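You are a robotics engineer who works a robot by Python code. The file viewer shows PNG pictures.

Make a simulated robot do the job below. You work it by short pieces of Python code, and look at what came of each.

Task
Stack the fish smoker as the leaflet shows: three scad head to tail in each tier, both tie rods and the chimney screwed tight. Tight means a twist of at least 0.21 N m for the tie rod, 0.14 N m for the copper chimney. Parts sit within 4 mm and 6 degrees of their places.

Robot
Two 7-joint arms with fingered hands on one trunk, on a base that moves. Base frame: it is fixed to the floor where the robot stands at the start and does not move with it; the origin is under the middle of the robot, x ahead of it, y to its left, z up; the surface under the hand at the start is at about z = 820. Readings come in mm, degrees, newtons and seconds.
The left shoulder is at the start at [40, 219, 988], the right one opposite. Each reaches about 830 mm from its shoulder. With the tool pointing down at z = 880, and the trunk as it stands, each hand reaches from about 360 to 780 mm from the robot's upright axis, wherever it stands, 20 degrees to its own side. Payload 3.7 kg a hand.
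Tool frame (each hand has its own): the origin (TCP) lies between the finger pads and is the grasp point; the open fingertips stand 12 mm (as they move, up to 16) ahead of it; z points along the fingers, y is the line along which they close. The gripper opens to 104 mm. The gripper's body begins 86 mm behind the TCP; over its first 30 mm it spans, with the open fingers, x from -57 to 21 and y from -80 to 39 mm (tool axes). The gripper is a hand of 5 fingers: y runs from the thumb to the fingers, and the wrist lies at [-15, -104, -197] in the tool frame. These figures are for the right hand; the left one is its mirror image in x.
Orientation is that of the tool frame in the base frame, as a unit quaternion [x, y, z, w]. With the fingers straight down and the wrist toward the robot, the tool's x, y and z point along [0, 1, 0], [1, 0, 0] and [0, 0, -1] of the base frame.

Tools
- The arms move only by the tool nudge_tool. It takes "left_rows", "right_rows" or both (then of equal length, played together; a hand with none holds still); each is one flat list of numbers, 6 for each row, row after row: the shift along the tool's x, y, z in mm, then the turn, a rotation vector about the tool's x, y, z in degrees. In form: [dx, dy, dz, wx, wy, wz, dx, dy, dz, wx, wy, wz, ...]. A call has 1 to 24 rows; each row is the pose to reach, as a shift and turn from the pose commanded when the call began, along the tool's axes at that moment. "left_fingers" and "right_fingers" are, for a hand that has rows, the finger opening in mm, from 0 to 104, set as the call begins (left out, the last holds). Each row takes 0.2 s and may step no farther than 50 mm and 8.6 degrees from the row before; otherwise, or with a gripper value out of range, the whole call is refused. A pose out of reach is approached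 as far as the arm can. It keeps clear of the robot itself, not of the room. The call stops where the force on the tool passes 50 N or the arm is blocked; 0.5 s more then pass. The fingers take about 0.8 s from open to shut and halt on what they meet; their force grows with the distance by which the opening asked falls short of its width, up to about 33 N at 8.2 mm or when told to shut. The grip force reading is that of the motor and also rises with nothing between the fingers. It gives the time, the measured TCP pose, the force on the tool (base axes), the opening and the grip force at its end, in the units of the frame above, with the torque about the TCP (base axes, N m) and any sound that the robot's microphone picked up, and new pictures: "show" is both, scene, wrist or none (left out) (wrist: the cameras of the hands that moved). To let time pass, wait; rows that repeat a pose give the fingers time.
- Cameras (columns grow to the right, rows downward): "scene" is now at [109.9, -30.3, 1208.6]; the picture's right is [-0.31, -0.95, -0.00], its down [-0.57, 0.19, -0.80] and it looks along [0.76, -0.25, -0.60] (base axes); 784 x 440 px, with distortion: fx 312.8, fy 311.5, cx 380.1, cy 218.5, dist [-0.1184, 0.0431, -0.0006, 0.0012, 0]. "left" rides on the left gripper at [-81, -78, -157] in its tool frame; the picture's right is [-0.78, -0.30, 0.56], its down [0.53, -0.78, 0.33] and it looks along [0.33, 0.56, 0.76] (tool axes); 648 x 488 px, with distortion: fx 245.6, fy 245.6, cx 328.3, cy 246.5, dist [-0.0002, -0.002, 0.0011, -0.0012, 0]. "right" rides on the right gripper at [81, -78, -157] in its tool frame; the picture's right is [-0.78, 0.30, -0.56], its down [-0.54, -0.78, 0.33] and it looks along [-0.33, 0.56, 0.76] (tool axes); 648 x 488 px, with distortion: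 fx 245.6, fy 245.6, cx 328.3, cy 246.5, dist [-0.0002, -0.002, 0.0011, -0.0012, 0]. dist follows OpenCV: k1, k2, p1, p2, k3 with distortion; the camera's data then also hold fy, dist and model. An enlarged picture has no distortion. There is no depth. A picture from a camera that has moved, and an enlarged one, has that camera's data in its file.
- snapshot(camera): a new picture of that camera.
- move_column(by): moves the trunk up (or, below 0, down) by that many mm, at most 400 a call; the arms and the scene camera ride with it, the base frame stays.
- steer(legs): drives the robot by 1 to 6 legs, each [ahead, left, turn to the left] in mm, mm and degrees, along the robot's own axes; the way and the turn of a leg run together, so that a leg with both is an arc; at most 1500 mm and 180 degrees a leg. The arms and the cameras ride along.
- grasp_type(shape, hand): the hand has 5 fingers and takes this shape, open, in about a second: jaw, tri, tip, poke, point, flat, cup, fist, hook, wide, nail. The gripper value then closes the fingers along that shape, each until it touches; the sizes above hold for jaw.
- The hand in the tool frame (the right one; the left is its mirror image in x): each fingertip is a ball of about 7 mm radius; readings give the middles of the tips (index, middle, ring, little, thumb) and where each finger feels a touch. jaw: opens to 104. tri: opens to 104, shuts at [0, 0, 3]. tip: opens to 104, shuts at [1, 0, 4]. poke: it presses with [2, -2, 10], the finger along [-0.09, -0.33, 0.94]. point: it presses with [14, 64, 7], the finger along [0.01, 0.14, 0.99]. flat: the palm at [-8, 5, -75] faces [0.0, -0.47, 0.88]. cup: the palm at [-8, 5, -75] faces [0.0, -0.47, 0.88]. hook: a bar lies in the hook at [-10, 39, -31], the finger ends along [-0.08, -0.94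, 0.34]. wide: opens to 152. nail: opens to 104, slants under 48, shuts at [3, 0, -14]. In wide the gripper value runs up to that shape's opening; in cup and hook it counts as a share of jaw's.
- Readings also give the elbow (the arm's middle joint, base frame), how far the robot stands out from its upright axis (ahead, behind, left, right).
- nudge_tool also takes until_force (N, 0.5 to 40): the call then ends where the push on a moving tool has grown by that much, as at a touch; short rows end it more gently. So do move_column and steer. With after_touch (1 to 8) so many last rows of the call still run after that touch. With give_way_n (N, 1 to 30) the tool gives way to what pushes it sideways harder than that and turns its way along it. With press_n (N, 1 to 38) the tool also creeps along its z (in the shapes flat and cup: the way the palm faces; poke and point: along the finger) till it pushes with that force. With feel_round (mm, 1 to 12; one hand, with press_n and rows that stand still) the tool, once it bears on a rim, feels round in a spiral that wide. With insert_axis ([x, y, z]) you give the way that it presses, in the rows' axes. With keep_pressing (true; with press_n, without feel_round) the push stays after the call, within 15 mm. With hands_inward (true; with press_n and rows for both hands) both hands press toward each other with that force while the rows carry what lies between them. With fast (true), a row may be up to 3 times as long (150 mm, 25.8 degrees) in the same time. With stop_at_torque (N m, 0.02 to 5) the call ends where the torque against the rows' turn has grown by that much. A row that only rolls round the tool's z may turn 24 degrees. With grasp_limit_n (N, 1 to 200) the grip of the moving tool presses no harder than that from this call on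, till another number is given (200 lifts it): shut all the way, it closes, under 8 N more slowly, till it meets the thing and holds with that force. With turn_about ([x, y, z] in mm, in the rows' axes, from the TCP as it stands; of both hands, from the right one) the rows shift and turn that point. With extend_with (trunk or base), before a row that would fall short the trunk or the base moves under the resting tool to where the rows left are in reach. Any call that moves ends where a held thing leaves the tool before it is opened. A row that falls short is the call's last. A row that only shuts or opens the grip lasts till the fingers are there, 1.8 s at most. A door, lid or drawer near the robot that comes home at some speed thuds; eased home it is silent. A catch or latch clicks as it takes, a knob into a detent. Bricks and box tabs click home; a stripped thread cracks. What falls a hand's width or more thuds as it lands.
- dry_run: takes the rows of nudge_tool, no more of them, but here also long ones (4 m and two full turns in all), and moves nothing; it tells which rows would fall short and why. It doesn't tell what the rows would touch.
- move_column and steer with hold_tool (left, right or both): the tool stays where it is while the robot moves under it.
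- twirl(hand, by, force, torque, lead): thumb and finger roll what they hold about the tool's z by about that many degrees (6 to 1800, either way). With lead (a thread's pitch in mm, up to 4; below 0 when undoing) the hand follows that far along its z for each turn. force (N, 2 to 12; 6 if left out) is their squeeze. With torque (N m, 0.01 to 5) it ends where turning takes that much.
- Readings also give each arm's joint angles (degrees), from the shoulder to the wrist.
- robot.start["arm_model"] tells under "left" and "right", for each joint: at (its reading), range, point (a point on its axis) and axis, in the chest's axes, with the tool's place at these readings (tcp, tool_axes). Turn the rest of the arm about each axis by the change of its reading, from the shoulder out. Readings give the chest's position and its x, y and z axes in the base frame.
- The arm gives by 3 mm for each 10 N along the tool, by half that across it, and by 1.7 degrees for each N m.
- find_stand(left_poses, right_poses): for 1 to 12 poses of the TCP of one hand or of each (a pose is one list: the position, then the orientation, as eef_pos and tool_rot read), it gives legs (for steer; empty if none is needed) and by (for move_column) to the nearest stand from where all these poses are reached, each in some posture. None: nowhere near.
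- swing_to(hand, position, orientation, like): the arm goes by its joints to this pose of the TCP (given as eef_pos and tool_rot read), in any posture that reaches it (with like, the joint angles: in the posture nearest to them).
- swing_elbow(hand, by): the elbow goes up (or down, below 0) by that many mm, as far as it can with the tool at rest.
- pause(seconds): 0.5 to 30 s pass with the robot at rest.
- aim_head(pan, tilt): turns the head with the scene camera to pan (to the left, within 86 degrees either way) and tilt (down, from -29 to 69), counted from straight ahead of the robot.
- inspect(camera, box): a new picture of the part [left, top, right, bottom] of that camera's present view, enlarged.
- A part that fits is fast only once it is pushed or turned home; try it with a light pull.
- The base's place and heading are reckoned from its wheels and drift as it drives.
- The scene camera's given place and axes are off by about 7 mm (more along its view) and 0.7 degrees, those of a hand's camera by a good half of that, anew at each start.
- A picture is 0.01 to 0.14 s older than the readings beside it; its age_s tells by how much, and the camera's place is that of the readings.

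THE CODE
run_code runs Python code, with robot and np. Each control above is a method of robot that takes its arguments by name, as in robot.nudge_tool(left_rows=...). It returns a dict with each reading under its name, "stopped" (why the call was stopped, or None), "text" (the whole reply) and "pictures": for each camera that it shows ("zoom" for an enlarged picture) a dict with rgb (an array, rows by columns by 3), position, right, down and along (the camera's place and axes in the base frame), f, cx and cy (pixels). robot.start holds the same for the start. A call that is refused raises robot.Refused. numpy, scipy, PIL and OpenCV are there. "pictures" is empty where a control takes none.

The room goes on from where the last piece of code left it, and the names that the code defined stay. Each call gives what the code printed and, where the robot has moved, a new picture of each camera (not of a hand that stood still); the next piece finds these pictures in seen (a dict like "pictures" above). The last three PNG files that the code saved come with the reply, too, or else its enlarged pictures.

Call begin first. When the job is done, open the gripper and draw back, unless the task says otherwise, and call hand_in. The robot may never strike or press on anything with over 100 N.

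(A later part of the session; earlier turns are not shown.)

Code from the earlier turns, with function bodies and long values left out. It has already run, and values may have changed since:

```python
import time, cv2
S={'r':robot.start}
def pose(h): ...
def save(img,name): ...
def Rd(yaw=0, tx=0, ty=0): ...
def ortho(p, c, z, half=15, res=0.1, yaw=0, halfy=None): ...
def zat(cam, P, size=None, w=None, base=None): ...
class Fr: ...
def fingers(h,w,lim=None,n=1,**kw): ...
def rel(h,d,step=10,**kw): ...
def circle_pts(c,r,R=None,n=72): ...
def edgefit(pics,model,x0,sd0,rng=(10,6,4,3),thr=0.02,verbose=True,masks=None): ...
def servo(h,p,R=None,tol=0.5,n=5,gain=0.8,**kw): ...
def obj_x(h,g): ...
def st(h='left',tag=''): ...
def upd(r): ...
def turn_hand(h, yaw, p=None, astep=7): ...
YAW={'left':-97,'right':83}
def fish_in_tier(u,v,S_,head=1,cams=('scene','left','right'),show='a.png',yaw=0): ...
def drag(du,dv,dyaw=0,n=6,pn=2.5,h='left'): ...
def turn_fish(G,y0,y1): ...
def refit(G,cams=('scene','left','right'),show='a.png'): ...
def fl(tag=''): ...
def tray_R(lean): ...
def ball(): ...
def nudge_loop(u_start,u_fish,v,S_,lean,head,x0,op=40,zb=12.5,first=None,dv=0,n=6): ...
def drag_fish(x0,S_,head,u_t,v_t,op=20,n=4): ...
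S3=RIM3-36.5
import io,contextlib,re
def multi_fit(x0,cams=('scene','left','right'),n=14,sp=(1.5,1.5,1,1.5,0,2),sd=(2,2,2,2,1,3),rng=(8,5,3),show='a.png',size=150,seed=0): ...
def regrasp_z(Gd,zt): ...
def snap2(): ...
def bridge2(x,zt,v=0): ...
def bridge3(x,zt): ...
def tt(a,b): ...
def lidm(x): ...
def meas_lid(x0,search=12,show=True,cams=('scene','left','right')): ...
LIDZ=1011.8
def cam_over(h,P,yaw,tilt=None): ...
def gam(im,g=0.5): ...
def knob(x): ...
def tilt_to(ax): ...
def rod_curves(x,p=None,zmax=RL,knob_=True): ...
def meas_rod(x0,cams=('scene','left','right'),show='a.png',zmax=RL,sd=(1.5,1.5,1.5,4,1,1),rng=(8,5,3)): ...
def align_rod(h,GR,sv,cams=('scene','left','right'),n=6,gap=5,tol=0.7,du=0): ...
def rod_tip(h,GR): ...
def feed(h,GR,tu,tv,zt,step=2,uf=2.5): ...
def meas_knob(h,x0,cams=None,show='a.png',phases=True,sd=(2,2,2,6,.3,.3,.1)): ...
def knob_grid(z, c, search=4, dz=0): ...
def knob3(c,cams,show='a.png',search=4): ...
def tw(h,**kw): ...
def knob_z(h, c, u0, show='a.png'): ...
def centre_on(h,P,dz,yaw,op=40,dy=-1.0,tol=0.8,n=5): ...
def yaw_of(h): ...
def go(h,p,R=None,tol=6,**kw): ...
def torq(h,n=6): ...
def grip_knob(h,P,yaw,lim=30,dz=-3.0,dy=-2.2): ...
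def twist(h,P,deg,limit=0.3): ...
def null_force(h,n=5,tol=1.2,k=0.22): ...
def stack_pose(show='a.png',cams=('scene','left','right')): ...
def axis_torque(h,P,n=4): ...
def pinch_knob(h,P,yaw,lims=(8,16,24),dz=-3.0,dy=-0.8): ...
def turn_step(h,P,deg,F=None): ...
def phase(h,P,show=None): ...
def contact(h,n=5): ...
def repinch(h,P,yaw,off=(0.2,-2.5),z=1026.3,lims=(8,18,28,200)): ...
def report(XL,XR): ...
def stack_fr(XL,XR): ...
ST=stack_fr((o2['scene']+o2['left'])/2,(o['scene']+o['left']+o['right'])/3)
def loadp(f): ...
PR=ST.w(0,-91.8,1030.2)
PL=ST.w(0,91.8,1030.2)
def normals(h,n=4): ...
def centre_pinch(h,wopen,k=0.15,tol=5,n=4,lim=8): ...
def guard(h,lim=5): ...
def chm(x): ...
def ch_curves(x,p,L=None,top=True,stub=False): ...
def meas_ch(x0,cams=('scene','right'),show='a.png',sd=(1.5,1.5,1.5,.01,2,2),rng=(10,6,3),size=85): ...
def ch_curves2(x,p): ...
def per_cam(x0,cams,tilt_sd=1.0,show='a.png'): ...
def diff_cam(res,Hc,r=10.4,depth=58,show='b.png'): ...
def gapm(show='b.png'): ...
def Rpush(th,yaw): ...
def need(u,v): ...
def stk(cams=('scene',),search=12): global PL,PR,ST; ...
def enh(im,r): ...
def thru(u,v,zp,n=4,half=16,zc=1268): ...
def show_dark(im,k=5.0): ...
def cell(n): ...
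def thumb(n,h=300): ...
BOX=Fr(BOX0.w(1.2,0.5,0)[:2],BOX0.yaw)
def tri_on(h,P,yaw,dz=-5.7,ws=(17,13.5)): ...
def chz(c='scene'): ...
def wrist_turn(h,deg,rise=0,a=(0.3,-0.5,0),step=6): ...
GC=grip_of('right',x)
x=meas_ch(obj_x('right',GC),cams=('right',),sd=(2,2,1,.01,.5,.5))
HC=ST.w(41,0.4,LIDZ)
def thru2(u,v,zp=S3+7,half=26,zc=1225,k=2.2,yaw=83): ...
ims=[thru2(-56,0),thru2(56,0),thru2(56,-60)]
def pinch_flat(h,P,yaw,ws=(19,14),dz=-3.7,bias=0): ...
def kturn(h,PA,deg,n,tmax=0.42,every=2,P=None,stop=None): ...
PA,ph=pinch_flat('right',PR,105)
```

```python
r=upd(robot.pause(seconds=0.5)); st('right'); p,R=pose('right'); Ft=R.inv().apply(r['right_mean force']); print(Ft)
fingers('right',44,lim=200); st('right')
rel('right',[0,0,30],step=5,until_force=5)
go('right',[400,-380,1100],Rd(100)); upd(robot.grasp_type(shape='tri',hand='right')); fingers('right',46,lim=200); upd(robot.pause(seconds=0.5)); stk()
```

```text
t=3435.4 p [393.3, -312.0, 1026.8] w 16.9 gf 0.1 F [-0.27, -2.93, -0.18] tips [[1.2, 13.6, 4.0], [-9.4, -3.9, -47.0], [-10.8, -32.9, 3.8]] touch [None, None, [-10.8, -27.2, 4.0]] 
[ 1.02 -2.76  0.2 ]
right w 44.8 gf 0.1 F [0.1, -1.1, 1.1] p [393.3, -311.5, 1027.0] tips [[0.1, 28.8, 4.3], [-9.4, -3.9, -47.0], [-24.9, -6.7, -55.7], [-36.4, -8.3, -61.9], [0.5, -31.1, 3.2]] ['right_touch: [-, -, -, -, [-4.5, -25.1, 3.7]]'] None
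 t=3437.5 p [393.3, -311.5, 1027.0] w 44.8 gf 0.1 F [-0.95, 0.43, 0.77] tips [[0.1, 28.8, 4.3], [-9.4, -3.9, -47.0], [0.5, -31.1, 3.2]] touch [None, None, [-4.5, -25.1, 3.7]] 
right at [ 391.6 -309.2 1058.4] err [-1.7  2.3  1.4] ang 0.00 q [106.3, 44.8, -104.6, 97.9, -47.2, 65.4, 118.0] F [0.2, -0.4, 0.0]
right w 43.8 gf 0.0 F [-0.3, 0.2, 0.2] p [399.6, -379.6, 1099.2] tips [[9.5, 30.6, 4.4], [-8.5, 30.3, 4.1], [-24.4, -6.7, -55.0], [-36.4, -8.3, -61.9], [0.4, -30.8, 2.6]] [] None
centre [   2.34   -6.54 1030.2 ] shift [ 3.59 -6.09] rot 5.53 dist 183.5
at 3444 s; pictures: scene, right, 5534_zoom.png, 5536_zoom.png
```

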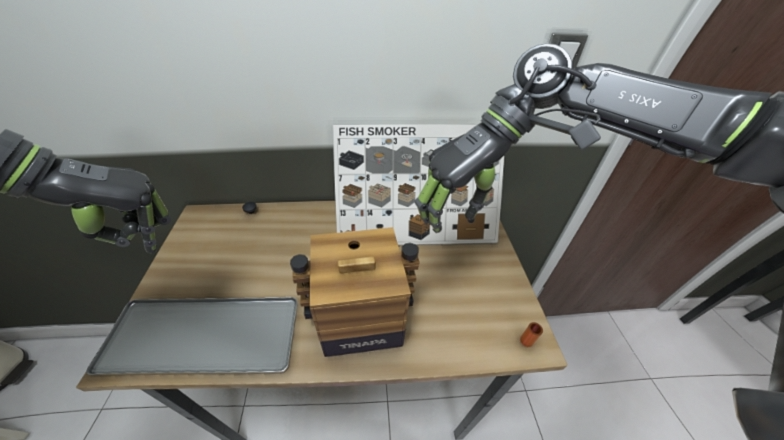

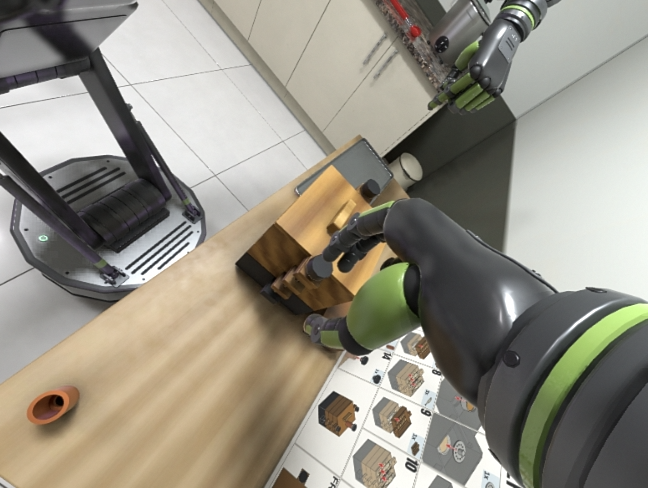

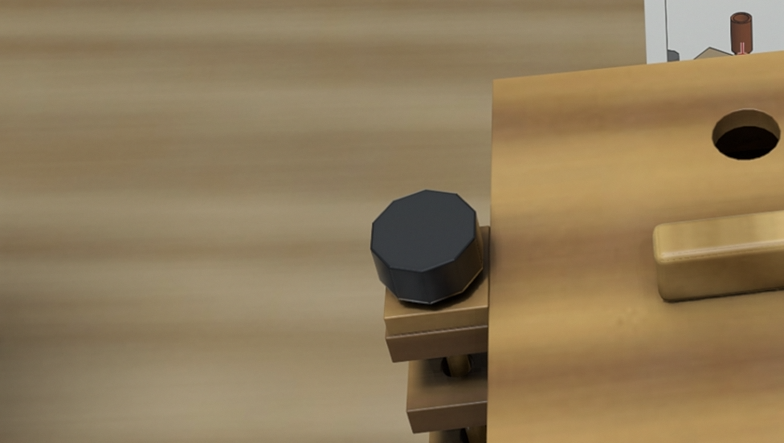

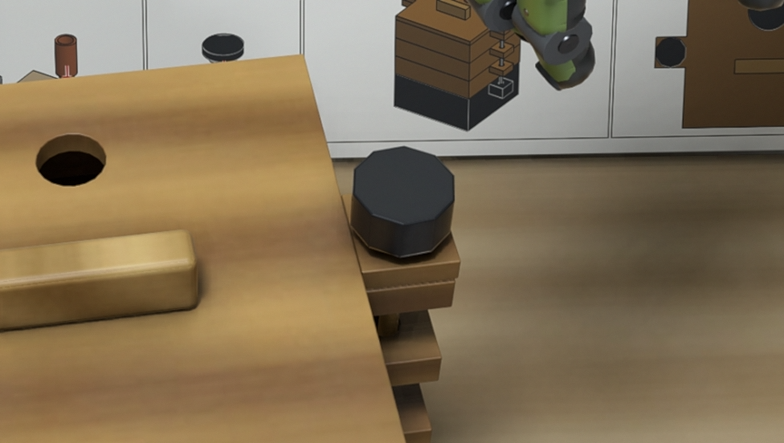

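```python
def tri_knob(h,P,yaw,ws=(19,15.5),dz=-3.7):
    sx=0.4 if h=='right' else -0.4
    fingers(h,46,lim=200); p=pose(h)[0]
    if p[2]<P[2]+12: rel(h,[0,0,P[2]+16-p[2]],step=5,until_force=3)
    turn_hand(h,yaw,p=np.array(P)+[0,0,19]); upd(robot.pause(seconds=0.5))
    PX,ph,s=knob_grid(zat(h,P,55),np.array(P,float),5); assert s>0.55
    R=Rd(yaw); print(' own',BOX.l(PX),'ph',ph,'%.2f'%s)
    c_=PX-R.apply([sx,0.5,0]); c_[2]=P[2]+dz
    go(h,c_+[0,0,7],R,step=3,astep=3,until_force=3)
    with contextlib.redirect_stdout(io.StringIO()): servo(h,c_,R,tol=0.6,n=7,until_force=3)
    p,R_=pose(h); print(' in tool',R_.inv().apply(PX-p))
    upd(robot.nudge_tool(**{h+'_rows':[0.]*6*4,h+'_fingers':0},grasp_limit_n=6)); ok,F=guard3(h)
    for w in ws:
        if np.linalg.norm(F)>2.5: null_force(h,n=3,tol=2)
        upd(robot.nudge_tool(**{h+'_rows':[0.]*6*3,h+'_fingers':w},grasp_limit_n=200)); ok,F=guard3(h)
        if not ok: fingers(h,46); return None,F
    p,R=pose(h); PA=p+R.apply([sx,-0.5,0]); PA[2]=P[2]; return PA,F
def guard3(h,lim=5.5):
    T,F,s=torq(h,2); p,R=pose(h); Ft=R.inv().apply(F); r=S['r']; t=r.get(h+'_touch')
    print('  F tool',np.round(Ft,1),'Tz %.2f'%T[2],p,'w',r[h+'_gripper_width'],'gf',r[h+'_finger_force'],[r[h+'_fingertips'][i][:2] for i in (0,1,4)],[bool(t[i]) for i in (0,1,4)] if t else None)
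    return np.linalg.norm(F)<lim,F
YAW['right']=100
PA,F=tri_knob('right',PR,110)
z2=zat('right',PR,60); z1=zat('scene',PR,60); save(np.hstack([z1['rgb'],z2['rgb'][:443]]),'a.png')
```

```text
right w 43.8 gf 0.0 F [-0.4, 0.2, 0.5] p [399.6, -379.5, 1099.2] tips [[9.5, 30.6, 4.4], [-8.5, 30.3, 4.1], [-24.4, -6.7, -55.0], [-36.4, -8.3, -61.9], [0.4, -30.8, 2.6]] [] None
 own [  11.24  -96.93 1030.2 ] ph 19.5 0.80
right at [ 409.6 -319.6 1031. ] err [ 1.19 -1.35 -2.5 ] ang 0.18 q [101.2, 42.9, -103.2, 91.3, -47.2, 69.1, 109.0] F [0.2, 0.7, -0.2]
 in tool [ 1.22 -0.32 -3.9 ]
  F tool [-0.6  1.3  0.7] Tz 0.00 [ 409.  -316.9 1026.1] w 21.9 gf 6.0 [[9.5, 16.1], [-8.9, 14.0], [-0.4, -23.4]] [True, True, True]
  F tool [-0.9  0.9 -0.1] Tz 0.00 [ 408.9 -317.  1026.3] w 20.7 gf 7.8 [[8.9, 15.2], [-8.4, 14.0], [-0.4, -23.4]] [True, True, True]
  F tool [-2.1  1.5 -0.2] Tz -0.01 [ 410.1 -315.4 1027.4] w 18.1 gf 11.4 [[9.0, 14.7], [-9.3, 12.8], [0.2, -22.9]] [True, True, True]
at 3460 s; pictures: scene, right, a.png
```

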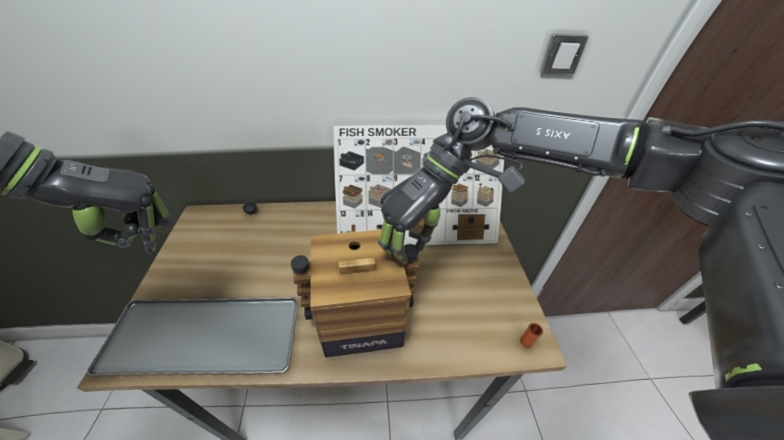

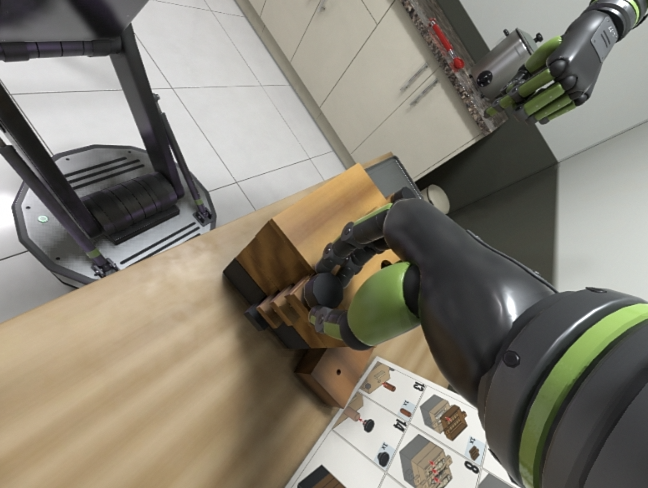

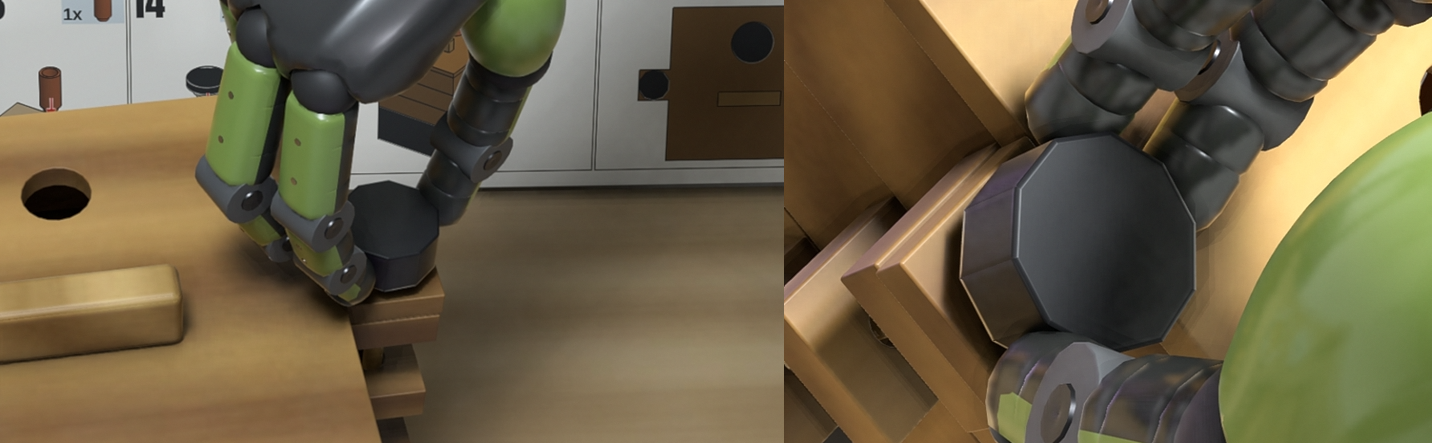

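```python
def kturn(h,PA,deg,n,tmax=0.42,every=2,P=None,stop=None,F=None):
    Ts=[]
    for k in range(n):
        Ta,F=turn_step(h,PA,deg,F if F is not None and np.linalg.norm(F)>2.2 else None); Ts.append(Ta)
        if every and k%every==every-1: phase(h,P if P is not None else PA)
        tp=S['r'][h+'_fingertips']
        if abs(Ta)>tmax or np.linalg.norm(F)>6.5 or abs(tp[4][0])>5 or (stop and stop(Ts)): break
    return Ts
upd(robot.nudge_tool(right_rows=[0.]*6*3,right_fingers=12,grasp_limit_n=200)); ok,F=guard3('right')
if np.linalg.norm(F)>2.5: T,F=null_force('right',n=3,tol=2)
phase('right',PR)
Ts=kturn('right',PA,-3,12,P=PR,F=F); guard3('right')
```

```text
F tool [-2.7  1.4  0.8] Tz -0.02 [ 410.6 -315.1 1027.3] w 16.9 gf 19.6 [[8.5, 15.2], [-8.6, 12.7], [0.6, -21.4]] [True, True, True]
  F [2.  1.9 0.5] T [ 0.01 -0.02 -0.04] [ 410.6 -315.2 1027.4]
  F [3.  2.8 0.6] T [ 0.02 -0.   -0.06] [ 409.9 -316.6 1027.3]
  F [ 1.   1.4 -0.1] T [ 0.02 -0.01 -0.09] [ 410.1 -316.5 1027.3]
   knob [  10.1   -98.73 1030.2 ] phase 22.5 0.75
yaw 112.8 T -0.069 (raw -0.070) F [ 2.3  0.2 -2.4] gf 18.5 tips [[9.2, 15.3], [1.1, -21.9]] 
yaw 115.7 T -0.156 (raw -0.155) F [-0.6  1.4  0.3] gf 18.7 tips [[10.2, 15.7], [-1.5, -22.1]] 
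   knob [  10.05  -98.28 1030.2 ] phase 22.5 0.80
yaw 118.5 T -0.200 (raw -0.200) F [0.2 2.2 2. ] gf 19.6 tips [[10.2, 15.7], [-0.1, -21.8]] 
yaw 121.6 T -0.219 (raw -0.220) F [-0.   2.8  1.6] gf 17.6 tips [[10.6, 15.4], [1.3, -22.0]] 
   knob [  10.46  -97.93 1030.2 ] phase 24.0 0.79
yaw 124.4 T -0.189 (raw -0.188) F [-2.3  0.6  0.2] gf 19.5 tips [[8.5, 15.7], [0.4, -23.0]] 
yaw 127.6 T -0.196 (raw -0.195) F [-2.7  0.   1.2] gf 20.9 tips [[8.3, 16.6], [0.4, -23.0]] 
   knob [  11.38  -99.33 1030.2 ] phase 27.0 0.82
yaw 130.3 T -0.207 (raw -0.207) F [-4.  -1.3  0.9] gf 21.2 tips [[8.3, 16.6], [0.4, -23.0]] 
yaw 133.4 T -0.196 (raw -0.198) F [-3.6  0.4 -1. ] gf 21.1 tips [[8.3, 16.6], [-1.3, -21.8]] 
   knob [  11.93  -96.39 1030.2 ] phase 34.5 0.86
yaw 136.7 T -0.172 (raw -0.170) F [-1.8 -0.2  0.1] gf 19.7 tips [[8.8, 14.9], [-2.4, -22.2]] 
yaw 139.6 T -0.138 (raw -0.138) F [-0.3  0.5 -0. ] gf 20.4 tips [[8.8, 14.9], [-1.3, -21.6]] 
   knob [   9.81  -97.56 1030.2 ] phase 6.0 0.89
yaw 142.5 T -0.111 (raw -0.107) F [-0.2  1.8 -0.2] gf 19.4 tips [[9.7, 15.4], [0.1, -22.0]] 
yaw 145.7 T -0.178 (raw -0.173) F [-0.2  2.6 -2.4] gf 20.1 tips [[9.7, 15.4], [0.1, -22.0]] 
   knob [  10.64  -98.21 1030.2 ] phase 9.0 0.86
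  F tool [-1.9  2.4  3. ] Tz -0.17 [ 407.7 -315.8 1027.1] w 16.7 gf 20.3 [[9.7, 15.4], [-8.4, 13.3], [0.1, -22.0]] [True, True, True]
at 3493 s; pictures: scene, right, 5628_zoom.png, 5640_zoom.png, 5652_zoom.png
```

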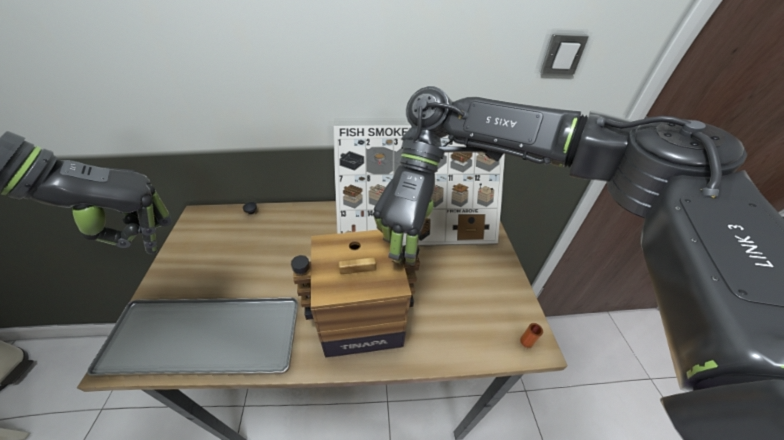

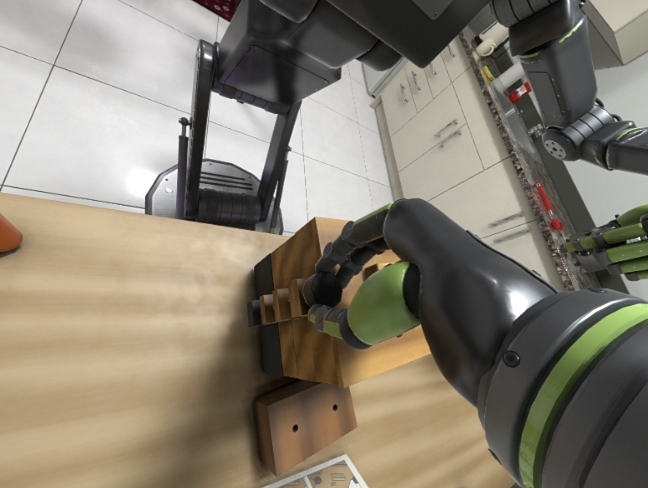

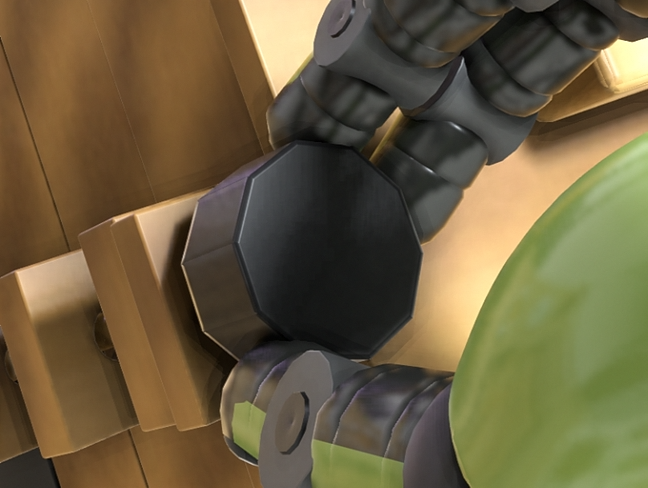

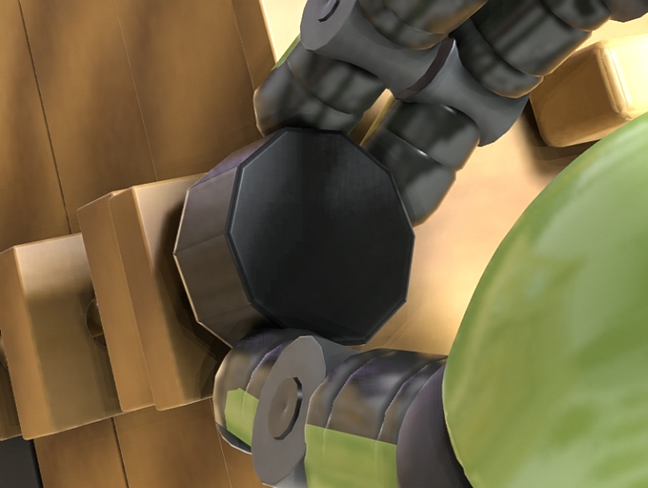

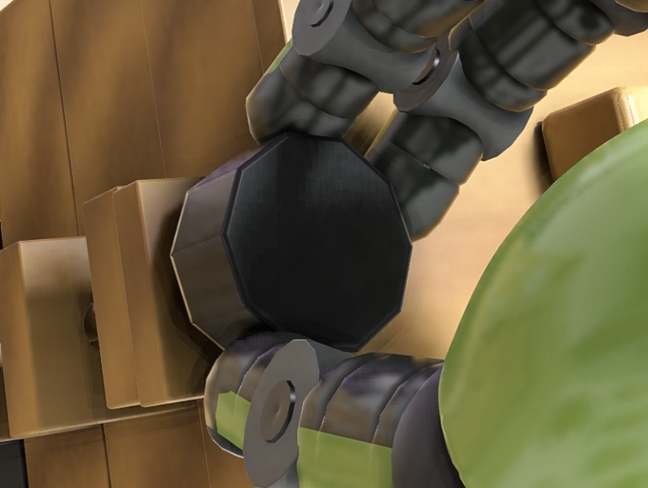

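```python
CUM={'right':[22.5,9.0,145.7]}   # angle from tight, last phase, last hand yaw
def count(h,P,dyaw):
    X,ph,s=knob_grid(zat(h,P,55),np.array(P,float),4); c=CUM[h]
    d=(ph-c[1]-dyaw+18+3*np.sign(dyaw))%36-18-3*np.sign(dyaw)+dyaw; c[0]+=d; c[1]=ph
    print('   knob turned %.1f (hand %.1f) total %.1f'%(d,dyaw,c[0]),'s %.2f'%s); return c[0]
F=None
for k in range(4):
    Ta,F=turn_step('right',PA,-10,F if F is not None and np.linalg.norm(F)>2.2 else None); count('right',PR,10)
    if np.linalg.norm(F)>6.5: break
print(S['r']['right_joint angles'])
fingers('right',46,lim=200); YAW['right']=yaw_of('right')%360; count('right',PR,0)
PA,F=tri_knob('right',PR,90,ws=(19,15.5,12.3)); count('right',PR,0)
if PA is not None:
  for k in range(8):
    Ta,F=turn_step('right',PA,-12,F if np.linalg.norm(F)>2.2 else None); count('right',PR,12)
    if np.linalg.norm(F)>6.5: break
```

```text
yaw 155.7 T -0.170 (raw -0.170) F [-2.6  0.6  0.3] gf 18.9 tips [[10.1, 14.4], [1.2, -22.0]] 
   knob turned 9.0 (hand 10.0) total 31.5 s 0.90
yaw 165.5 T -0.154 (raw -0.147) F [-3.6  0.8 -0.9] gf 17.3 tips [[9.1, 16.3], [-0.7, -21.4]] 
   knob turned 10.5 (hand 10.0) total 42.0 s 0.90
yaw 175.9 T -0.151 (raw -0.145) F [-4.1 -0.4 -0.4] gf 17.4 tips [[9.1, 16.3], [0.1, -21.7]] 
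   knob turned 10.5 (hand 10.0) total 52.5 s 0.96
yaw -174.2 T -0.162 (raw -0.153) F [-3.6  2.2  0.8] gf 16.9 tips [[7.6, 15.5], [-0.8, -22.2]] 
   knob turned 10.5 (hand 10.0) total 63.0 s 1.00
[101.2, 19.8, -107.6, 71.6, -50.0, 107.4, 45.5]
right w 46.3 gf 0.1 F [0.8, 0.2, 0.3] p [407.0, -316.6, 1027.3] tips [[8.8, 29.5, 4.7], [-9.2, 29.9, 4.7], [-24.5, -6.5, -56.1], [-35.8, -7.8, -63.4], [0.1, -31.4, 3.7]] [] None
   knob turned -1.5 (hand 0.0) total 61.5 s 1.24
right w 46.3 gf 0.1 F [-0.1, 0.1, 0.1] p [406.9, -316.6, 1027.3] tips [[8.8, 29.5, 4.7], [-9.2, 29.9, 4.7], [-24.5, -6.5, -56.1], [-36.7, -9.3, -62.4], [0.1, -31.4, 3.7]] [] None
 own [  11.02  -97.56 1030.2 ] ph 12.0 0.72
 in tool [ 1.45  2.17 -3.4 ]
  F tool [-0.1  2.4  0.1] Tz 0.01 [ 409.3 -320.  1024.8] w 24.8 gf 6.2 [[9.0, 18.2], [-8.0, 18.1], [0.2, -20.0]] [True, True, True]
  F tool [-1.6  2.2 -0.7] Tz 0.00 [ 409.5 -320.2 1025.1] w 21.5 gf 9.6 [[8.6, 18.4], [-9.4, 17.0], [-0.2, -19.7]] [True, True, True]
  F [1.4 2.1 0.9] T [ 0.05 -0.01 -0.01] [ 409.5 -320.  1024.9]
  F [ 2.7  1.2 -0.5] T [ 0.01 -0.02 -0.02] [ 409.2 -319.8 1025. ]
  F [2.6 1.  0.3] T [ 0.01 -0.02 -0.03] [ 409.2 -319.8 1025. ]
  F tool [-2.1 -0.9  0.1] Tz -0.02 [ 409.3 -319.1 1026.1] w 19.5 gf 15.8 [[9.1, 16.2], [-9.0, 15.5], [-0.1, -21.3]] [True, True, True]
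  F tool [-3.6 -1.7 -0.3] Tz -0.05 [ 409.7 -319.1 1026.2] w 17.5 gf 20.2 [[9.1, 16.2], [-9.3, 14.1], [-0.1, -21.5]] [True, True, True]
   knob turned 1.5 (hand 0.0) total 63.0 s 0.82
yaw 101.7 T -0.116 (raw -0.113) F [2.8 0.1 2. ] gf 18.9 tips [[8.8, 16.3], [1.1, -20.3]] 
   knob turned 10.5 (hand 12.0) total 73.5 s 0.84
yaw 113.8 T -0.116 (raw -0.120) F [-2.5  0.7 -0. ] gf 19.6 tips [[10.0, 17.0], [0.2, -20.3]] 
   knob turned 12.0 (hand 12.0) total 85.5 s 0.79
yaw 125.9 T -0.051 (raw -0.055) F [-2.3  1.9  0.1] gf 18.9 tips [[8.8, 17.3], [0.2, -19.8]] 
   knob turned 10.5 (hand 12.0) total 96.0 s 0.82
yaw 137.8 T -0.100 (raw -0.103) F [-0.7  2.4 -0. ] gf 19.1 tips [[8.8, 17.3], [0.2, -19.8]] 
   knob turned 13.5 (hand 12.0) total 109.5 s 0.89
yaw 149.9 T -0.027 (raw -0.025) F [ 1.1 -2.4  0.7] gf 18.8 tips [[8.9, 15.5], [0.2, -20.7]] 
   knob turned 12.0 (hand 12.0) total 121.5 s 0.96
yaw 161.8 T -0.070 (raw -0.073) F [-0.6 -1.   0.5] gf 18.9 tips [[8.9, 15.5], [0.2, -20.7]] 
   knob turned 12.0 (hand 12.0) total 133.5 s 0.97
yaw 173.8 T -0.049 (raw -0.045) F [-0.1  2.2  0.2] gf 18.9 tips [[8.9, 15.5], [0.2, -20.7]] 
   knob turned 12.0 (hand 12.0) total 145.5 s 0.95
yaw -174.2 T -0.063 (raw -0.058) F [0.1 2.7 2.1] gf 19.0 tips [[8.9, 15.5], [0.2, -20.7]] 
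   knob turned 10.5 (hand 12.0) total 156.0 s 0.95
at 3561 s; pictures: scene, right, 5768_zoom.png, 5775_zoom.png, 5782_zoom.png
```

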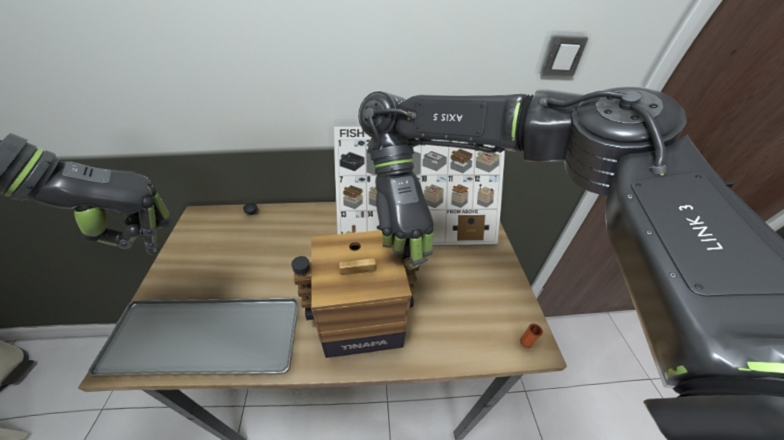

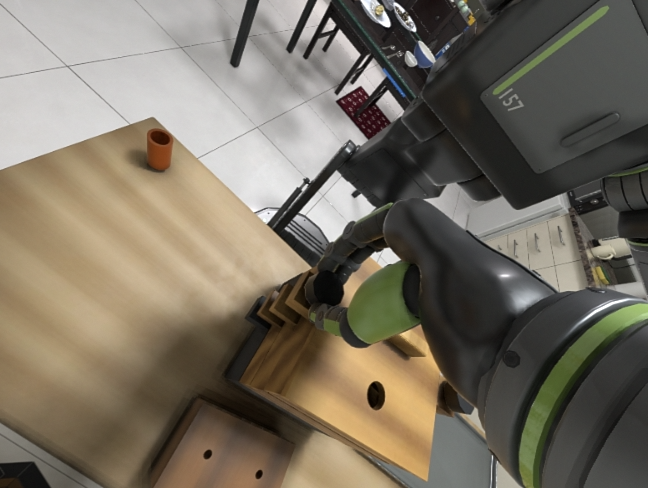

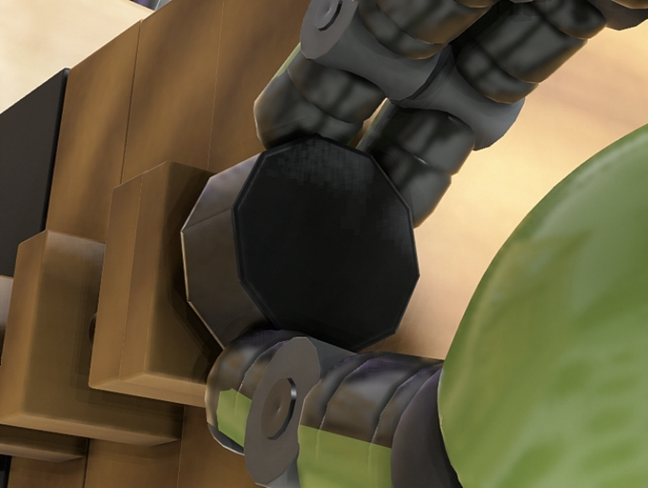

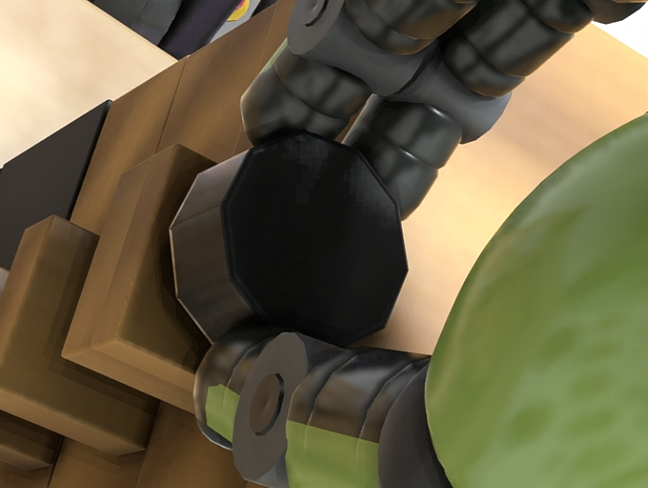

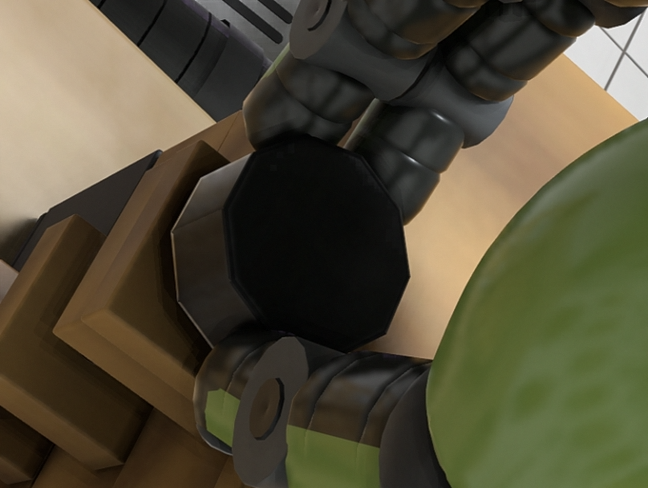

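```python
def kz(h,sv,zg):
    # knob height from the scene camera, the axis being known
    P=ST.w(0,sv*91.8,zg); z=zat('scene',P,55); X,ph,s=knob_grid(z,P,4); o=np.array(z['position']); d=X-o; t=(0-ST.l(o)[0])/(ST.R.inv().apply(d)[0]); return (o+d*t)[2],s
def strokes(h,Pa,zk,y0,deg,n,lead=1.5,pull_from=99,lim=9):
    sx=0.4 if h=='right' else -0.4
    for k in range(n):
        upd(robot.nudge_tool(**{h+'_rows':[0.]*6,h+'_fingers':44},grasp_limit_n=200)); turn_hand(h,y0)
        R=Rd(y0); c=np.array(Pa)-R.apply([sx,0.3,0]); c[2]=zk-3.5
        with contextlib.redirect_stdout(io.StringIO()): servo(h,c,R,tol=0.9,n=4,until_force=2.5)
        upd(robot.nudge_tool(**{h+'_rows':[0.]*6*3,h+'_fingers':0},grasp_limit_n=lim))
        r=wrist_turn(h,deg,rise=-deg/360*lead,a=(sx,-0.5,0)); dy=(yaw_of(h)-y0+180)%360-180; YAW[h]=y0+dy; zk+=dy/360*lead
        count(h,[Pa[0],Pa[1],zk],dy)
        if r['stopped']: return zk,'stop'
        if CUM[h][0]>pull_from:
            z_=pose(h)[0][2]; r=rel(h,[0,0,5],step=0.8,until_force=2.5); print(' pull: rose %.1f'%(pose(h)[0][2]-z_),r[h+'_wrist_force'])
            if not r['stopped'] and r[h+'_wrist_force'][2]>-1.6: return zk,'free'
    return zk,None
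YAW['right']=186; PaR=np.array([*(PR[:2]+[0.0,0.3]),0]); print(PA,PR)
zk,why=strokes('right',PaR,1030.2+156/360*1.5,88,-100,6,pull_from=2000); print(zk,why)
```

```text
[ 409.3 -319.6 1030.2] [ 407.69 -318.85 1030.2 ]
 turned to -172 F [-4.9, -4.0, -1.6] T [0.0, 0.05, -0.05] z 1028.3 
   knob turned 93.0 (hand 99.7) total 249.0 s 1.06
 turned to -172 F [1.1, -0.6, -1.0] T [-0.02, 0.02, -0.02] z 1028.1 
   knob turned 97.5 (hand 100.0) total 346.5 s 1.08
 turned to -172 F [1.4, -5.6, 0.2] T [-0.04, -0.02, -0.08] z 1028.0 
   knob turned 94.5 (hand 99.9) total 441.0 s 0.98
right at [ 405.9 -317.1 1029.8] err [-1.6  3.4  1.9] ang 0.13 q [112.1, 47.0, -118.9, 102.8, -48.4, 47.9, 127.8] F [-1.0, 0.1, 0.3]
 turned to -172 F [1.7, -4.6, -0.2] T [-0.01, -0.01, -0.05] z 1028.7 
   knob turned 97.5 (hand 99.7) total 538.5 s 1.07
right at [ 405.8 -319.5 1027.7] err [-3.3  1.2 -1.2] ang 0.38 q [110.5, 47.6, -116.9, 102.2, -49.3, 49.0, 128.0] F [0.0, -0.2, 0.5]
 turned to -172 F [-0.3, -3.5, -0.7] T [-0.01, 0.02, -0.03] z 1028.6 
   knob turned 97.5 (hand 100.2) total 636.0 s 1.06
 turned to -172 F [1.0, 0.9, 0.0] T [-0.02, 0.03, 0.01] z 1030.1 
   knob turned 96.0 (hand 100.0) total 732.0 s 1.02
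1033.3476717925896 None
at 3644 s; pictures: scene, right, 5819_zoom.png, 5829_zoom.png, 5840_zoom.png
```

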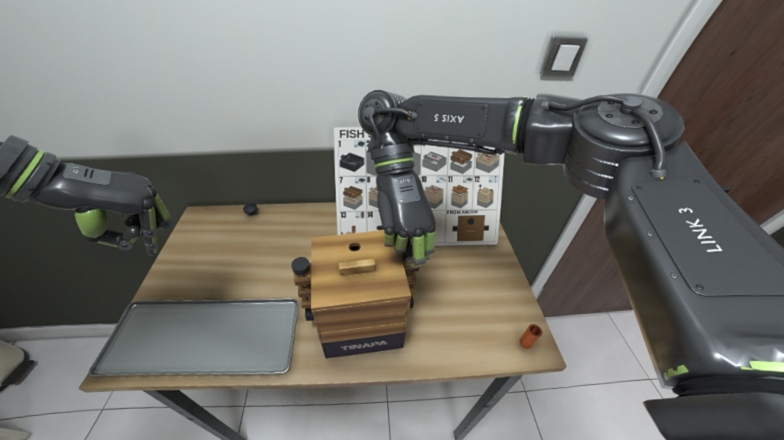

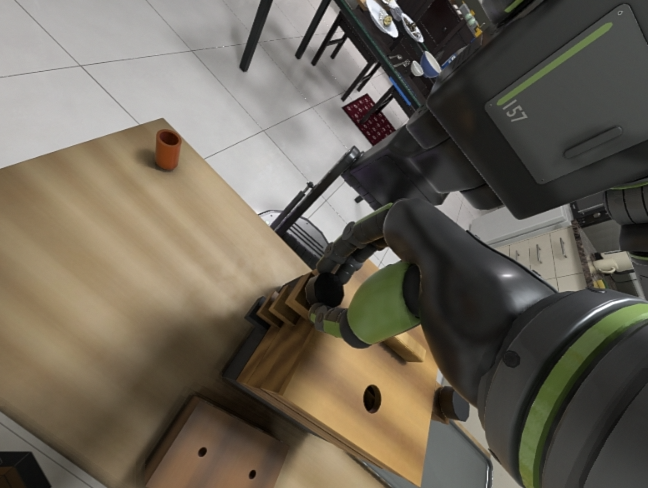

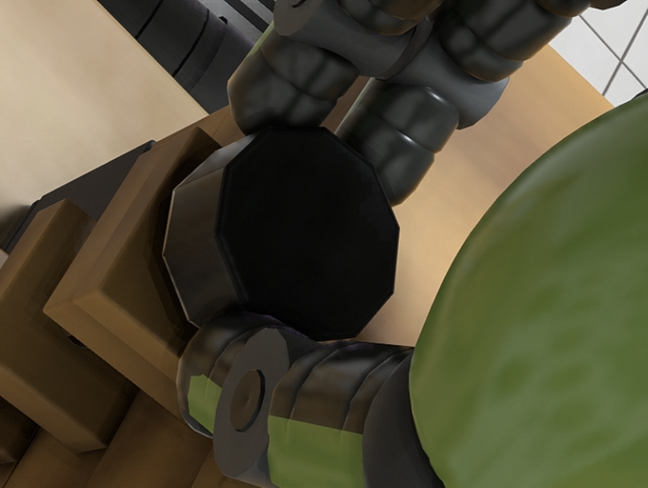

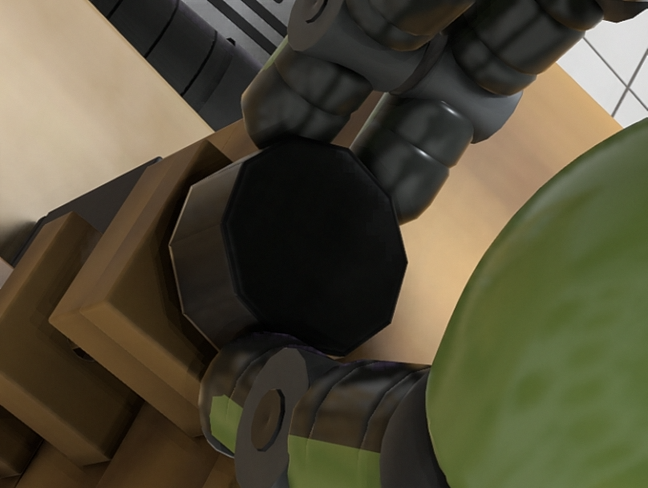

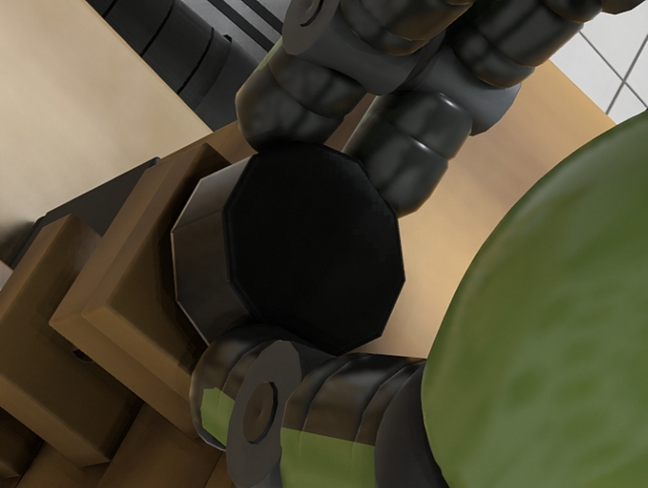

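```python
fingers('right',46,lim=200); rel('right',[0,0,35],step=5,until_force=3); turn_hand('right',100,p=ST.w(-10,-190,1110)); upd(robot.pause(seconds=0.5))
print('right knob z',kz('right',-1,1033),'left',kz('left',1,1030.2))
go('left',ST.w(-10,170,1110),Rd(-90)); upd(robot.grasp_type(shape='tri',hand='left')); YAW['left']=-90
PA,F=tri_knob('left',PL,-135,ws=(19,15.5,12.3))
X,ph,s=knob_grid(zat('left',PL,55),PL,4); CUM['left']=[0,ph,0]
if PA is not None:
  for k in range(10):
    dg=3 if k<5 else 10
    Ta,F=turn_step('left',PA,-dg,F if np.linalg.norm(F)>2.2 else None); count('left',PL,dg)
    if np.linalg.norm(F)>6.5: break
```

```text
right w 46.0 gf 0.0 F [-0.3, -0.1, -0.8] p [407.2, -320.5, 1032.3] tips [[9.5, 30.1, 4.1], [-9.6, 31.0, 3.7], [-25.2, -6.6, -56.8], [-37.2, -8.0, -62.1], [-0.1, -30.9, 3.0]] [] None
right at [ 394.4 -416.7 1107. ] err [-0.92  0.12 -3.  ] ang 0.24 q [122.4, 55.7, -119.7, 94.6, -37.6, 73.2, 107.5] F [-0.5, -0.4, 0.7]
right knob z (np.float64(1032.4848468512746), np.float32(0.9449274)) left (np.float64(1030.2289575075683), np.float32(1.0169268))
left w 45.7 gf 0.0 F [-0.6, -0.1, -0.5] p [403.9, -57.2, 1109.7] tips [[-8.6, 30.1, 4.3], [9.3, 30.2, 3.6], [24.8, -6.7, -56.2], [36.6, -7.6, -62.0], [-0.7, -30.6, 2.9]] [] None
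 own [  -6.41   84.21 1030.2 ] ph 34.5 0.70
 in tool [-0.05  0.16 -3.6 ]
  F tool [-0.4  1.8  0.3] Tz 0.04 [ 412.  -136.  1026.5] w 22.4 gf 6.1 [[-10.8, 15.5], [9.5, 18.5], [-0.2, -22.7]] [True, True, True]
  F tool [-1.3  0.8 -0.3] Tz 0.02 [ 411.9 -135.8 1026.4] w 21.4 gf 11.7 [[-8.3, 15.3], [7.5, 18.2], [-0.4, -21.9]] [True, True, True]
  F tool [-0.9  1.4 -0.4] Tz 0.04 [ 411.2 -135.9 1027. ] w 19.4 gf 15.4 [[-10.0, 15.3], [8.3, 16.7], [-0.8, -19.4]] [True, True, True]
  F tool [-4.1  1.6 -0.5] Tz -0.03 [ 410.3 -134.1 1027.1] w 17.1 gf 19.9 [[-9.9, 14.4], [8.8, 16.8], [-0.2, -20.2]] [True, True, True]
yaw -132.1 T -0.048 (raw -0.043) F [-2.2  1.9 -0.1] gf 20.0 tips [[-8.7, 14.0], [-0.4, -20.1]] 
   knob turned 3.0 (hand 3.0) total 3.0 s 0.70
yaw -129.2 T -0.030 (raw -0.025) F [-1.4  1.7  0.3] gf 18.5 tips [[-8.7, 14.0], [-0.4, -20.1]] 
   knob turned 10.5 (hand 3.0) total 13.5 s 0.68
yaw -126.0 T -0.044 (raw -0.043) F [-2.  -0.2  0. ] gf 19.1 tips [[-8.7, 14.0], [-0.4, -20.1]] 
   knob turned 1.5 (hand 3.0) total 15.0 s 0.68
yaw -123.1 T -0.086 (raw -0.083) F [-3.  -0.4  2.1] gf 19.2 tips [[-8.7, 14.0], [-0.4, -20.1]] 
   knob turned -4.5 (hand 3.0) total 10.5 s 0.67
yaw -120.3 T -0.062 (raw -0.060) F [-2.3 -0.5  0.1] gf 18.6 tips [[-8.7, 14.0], [-0.4, -20.1]] 
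   knob turned 1.5 (hand 3.0) total 12.0 s 0.67
yaw -110.1 T -0.045 (raw -0.048) F [-0.8 -2.6 -3.2] gf 19.3 tips [[-8.7, 14.0], [-1.3, -19.9]] 
   knob turned 12.0 (hand 10.0) total 24.0 s 0.68
yaw -100.1 T -0.085 (raw -0.080) F [-2.  -0.4  0.3] gf 19.9 tips [[-7.4, 14.1], [-0.2, -20.3]] 
   knob turned 10.5 (hand 10.0) total 34.5 s 0.68
yaw -90.2 T -0.079 (raw -0.073) F [-3.4 -2.5 -0. ] gf 20.1 tips [[-9.9, 14.2], [0.2, -20.7]] 
   knob turned 7.5 (hand 10.0) total 42.0 s 0.65
yaw -80.0 T -0.045 (raw -0.043) F [-0.9 -1.8  0.1] gf 21.1 tips [[-9.6, 14.1], [-0.5, -20.1]] 
   knob turned 12.0 (hand 10.0) total 54.0 s 0.67
yaw -70.1 T -0.047 (raw -0.040) F [-1.7 -3.6  1.2] gf 20.3 tips [[-9.5, 13.2], [-1.7, -19.9]] 
   knob turned 9.0 (hand 10.0) total 63.0 s 0.77
at 3704 s; pictures: scene, right, left, 5931_zoom.png, 5938_zoom.png, 5945_zoom.png
```

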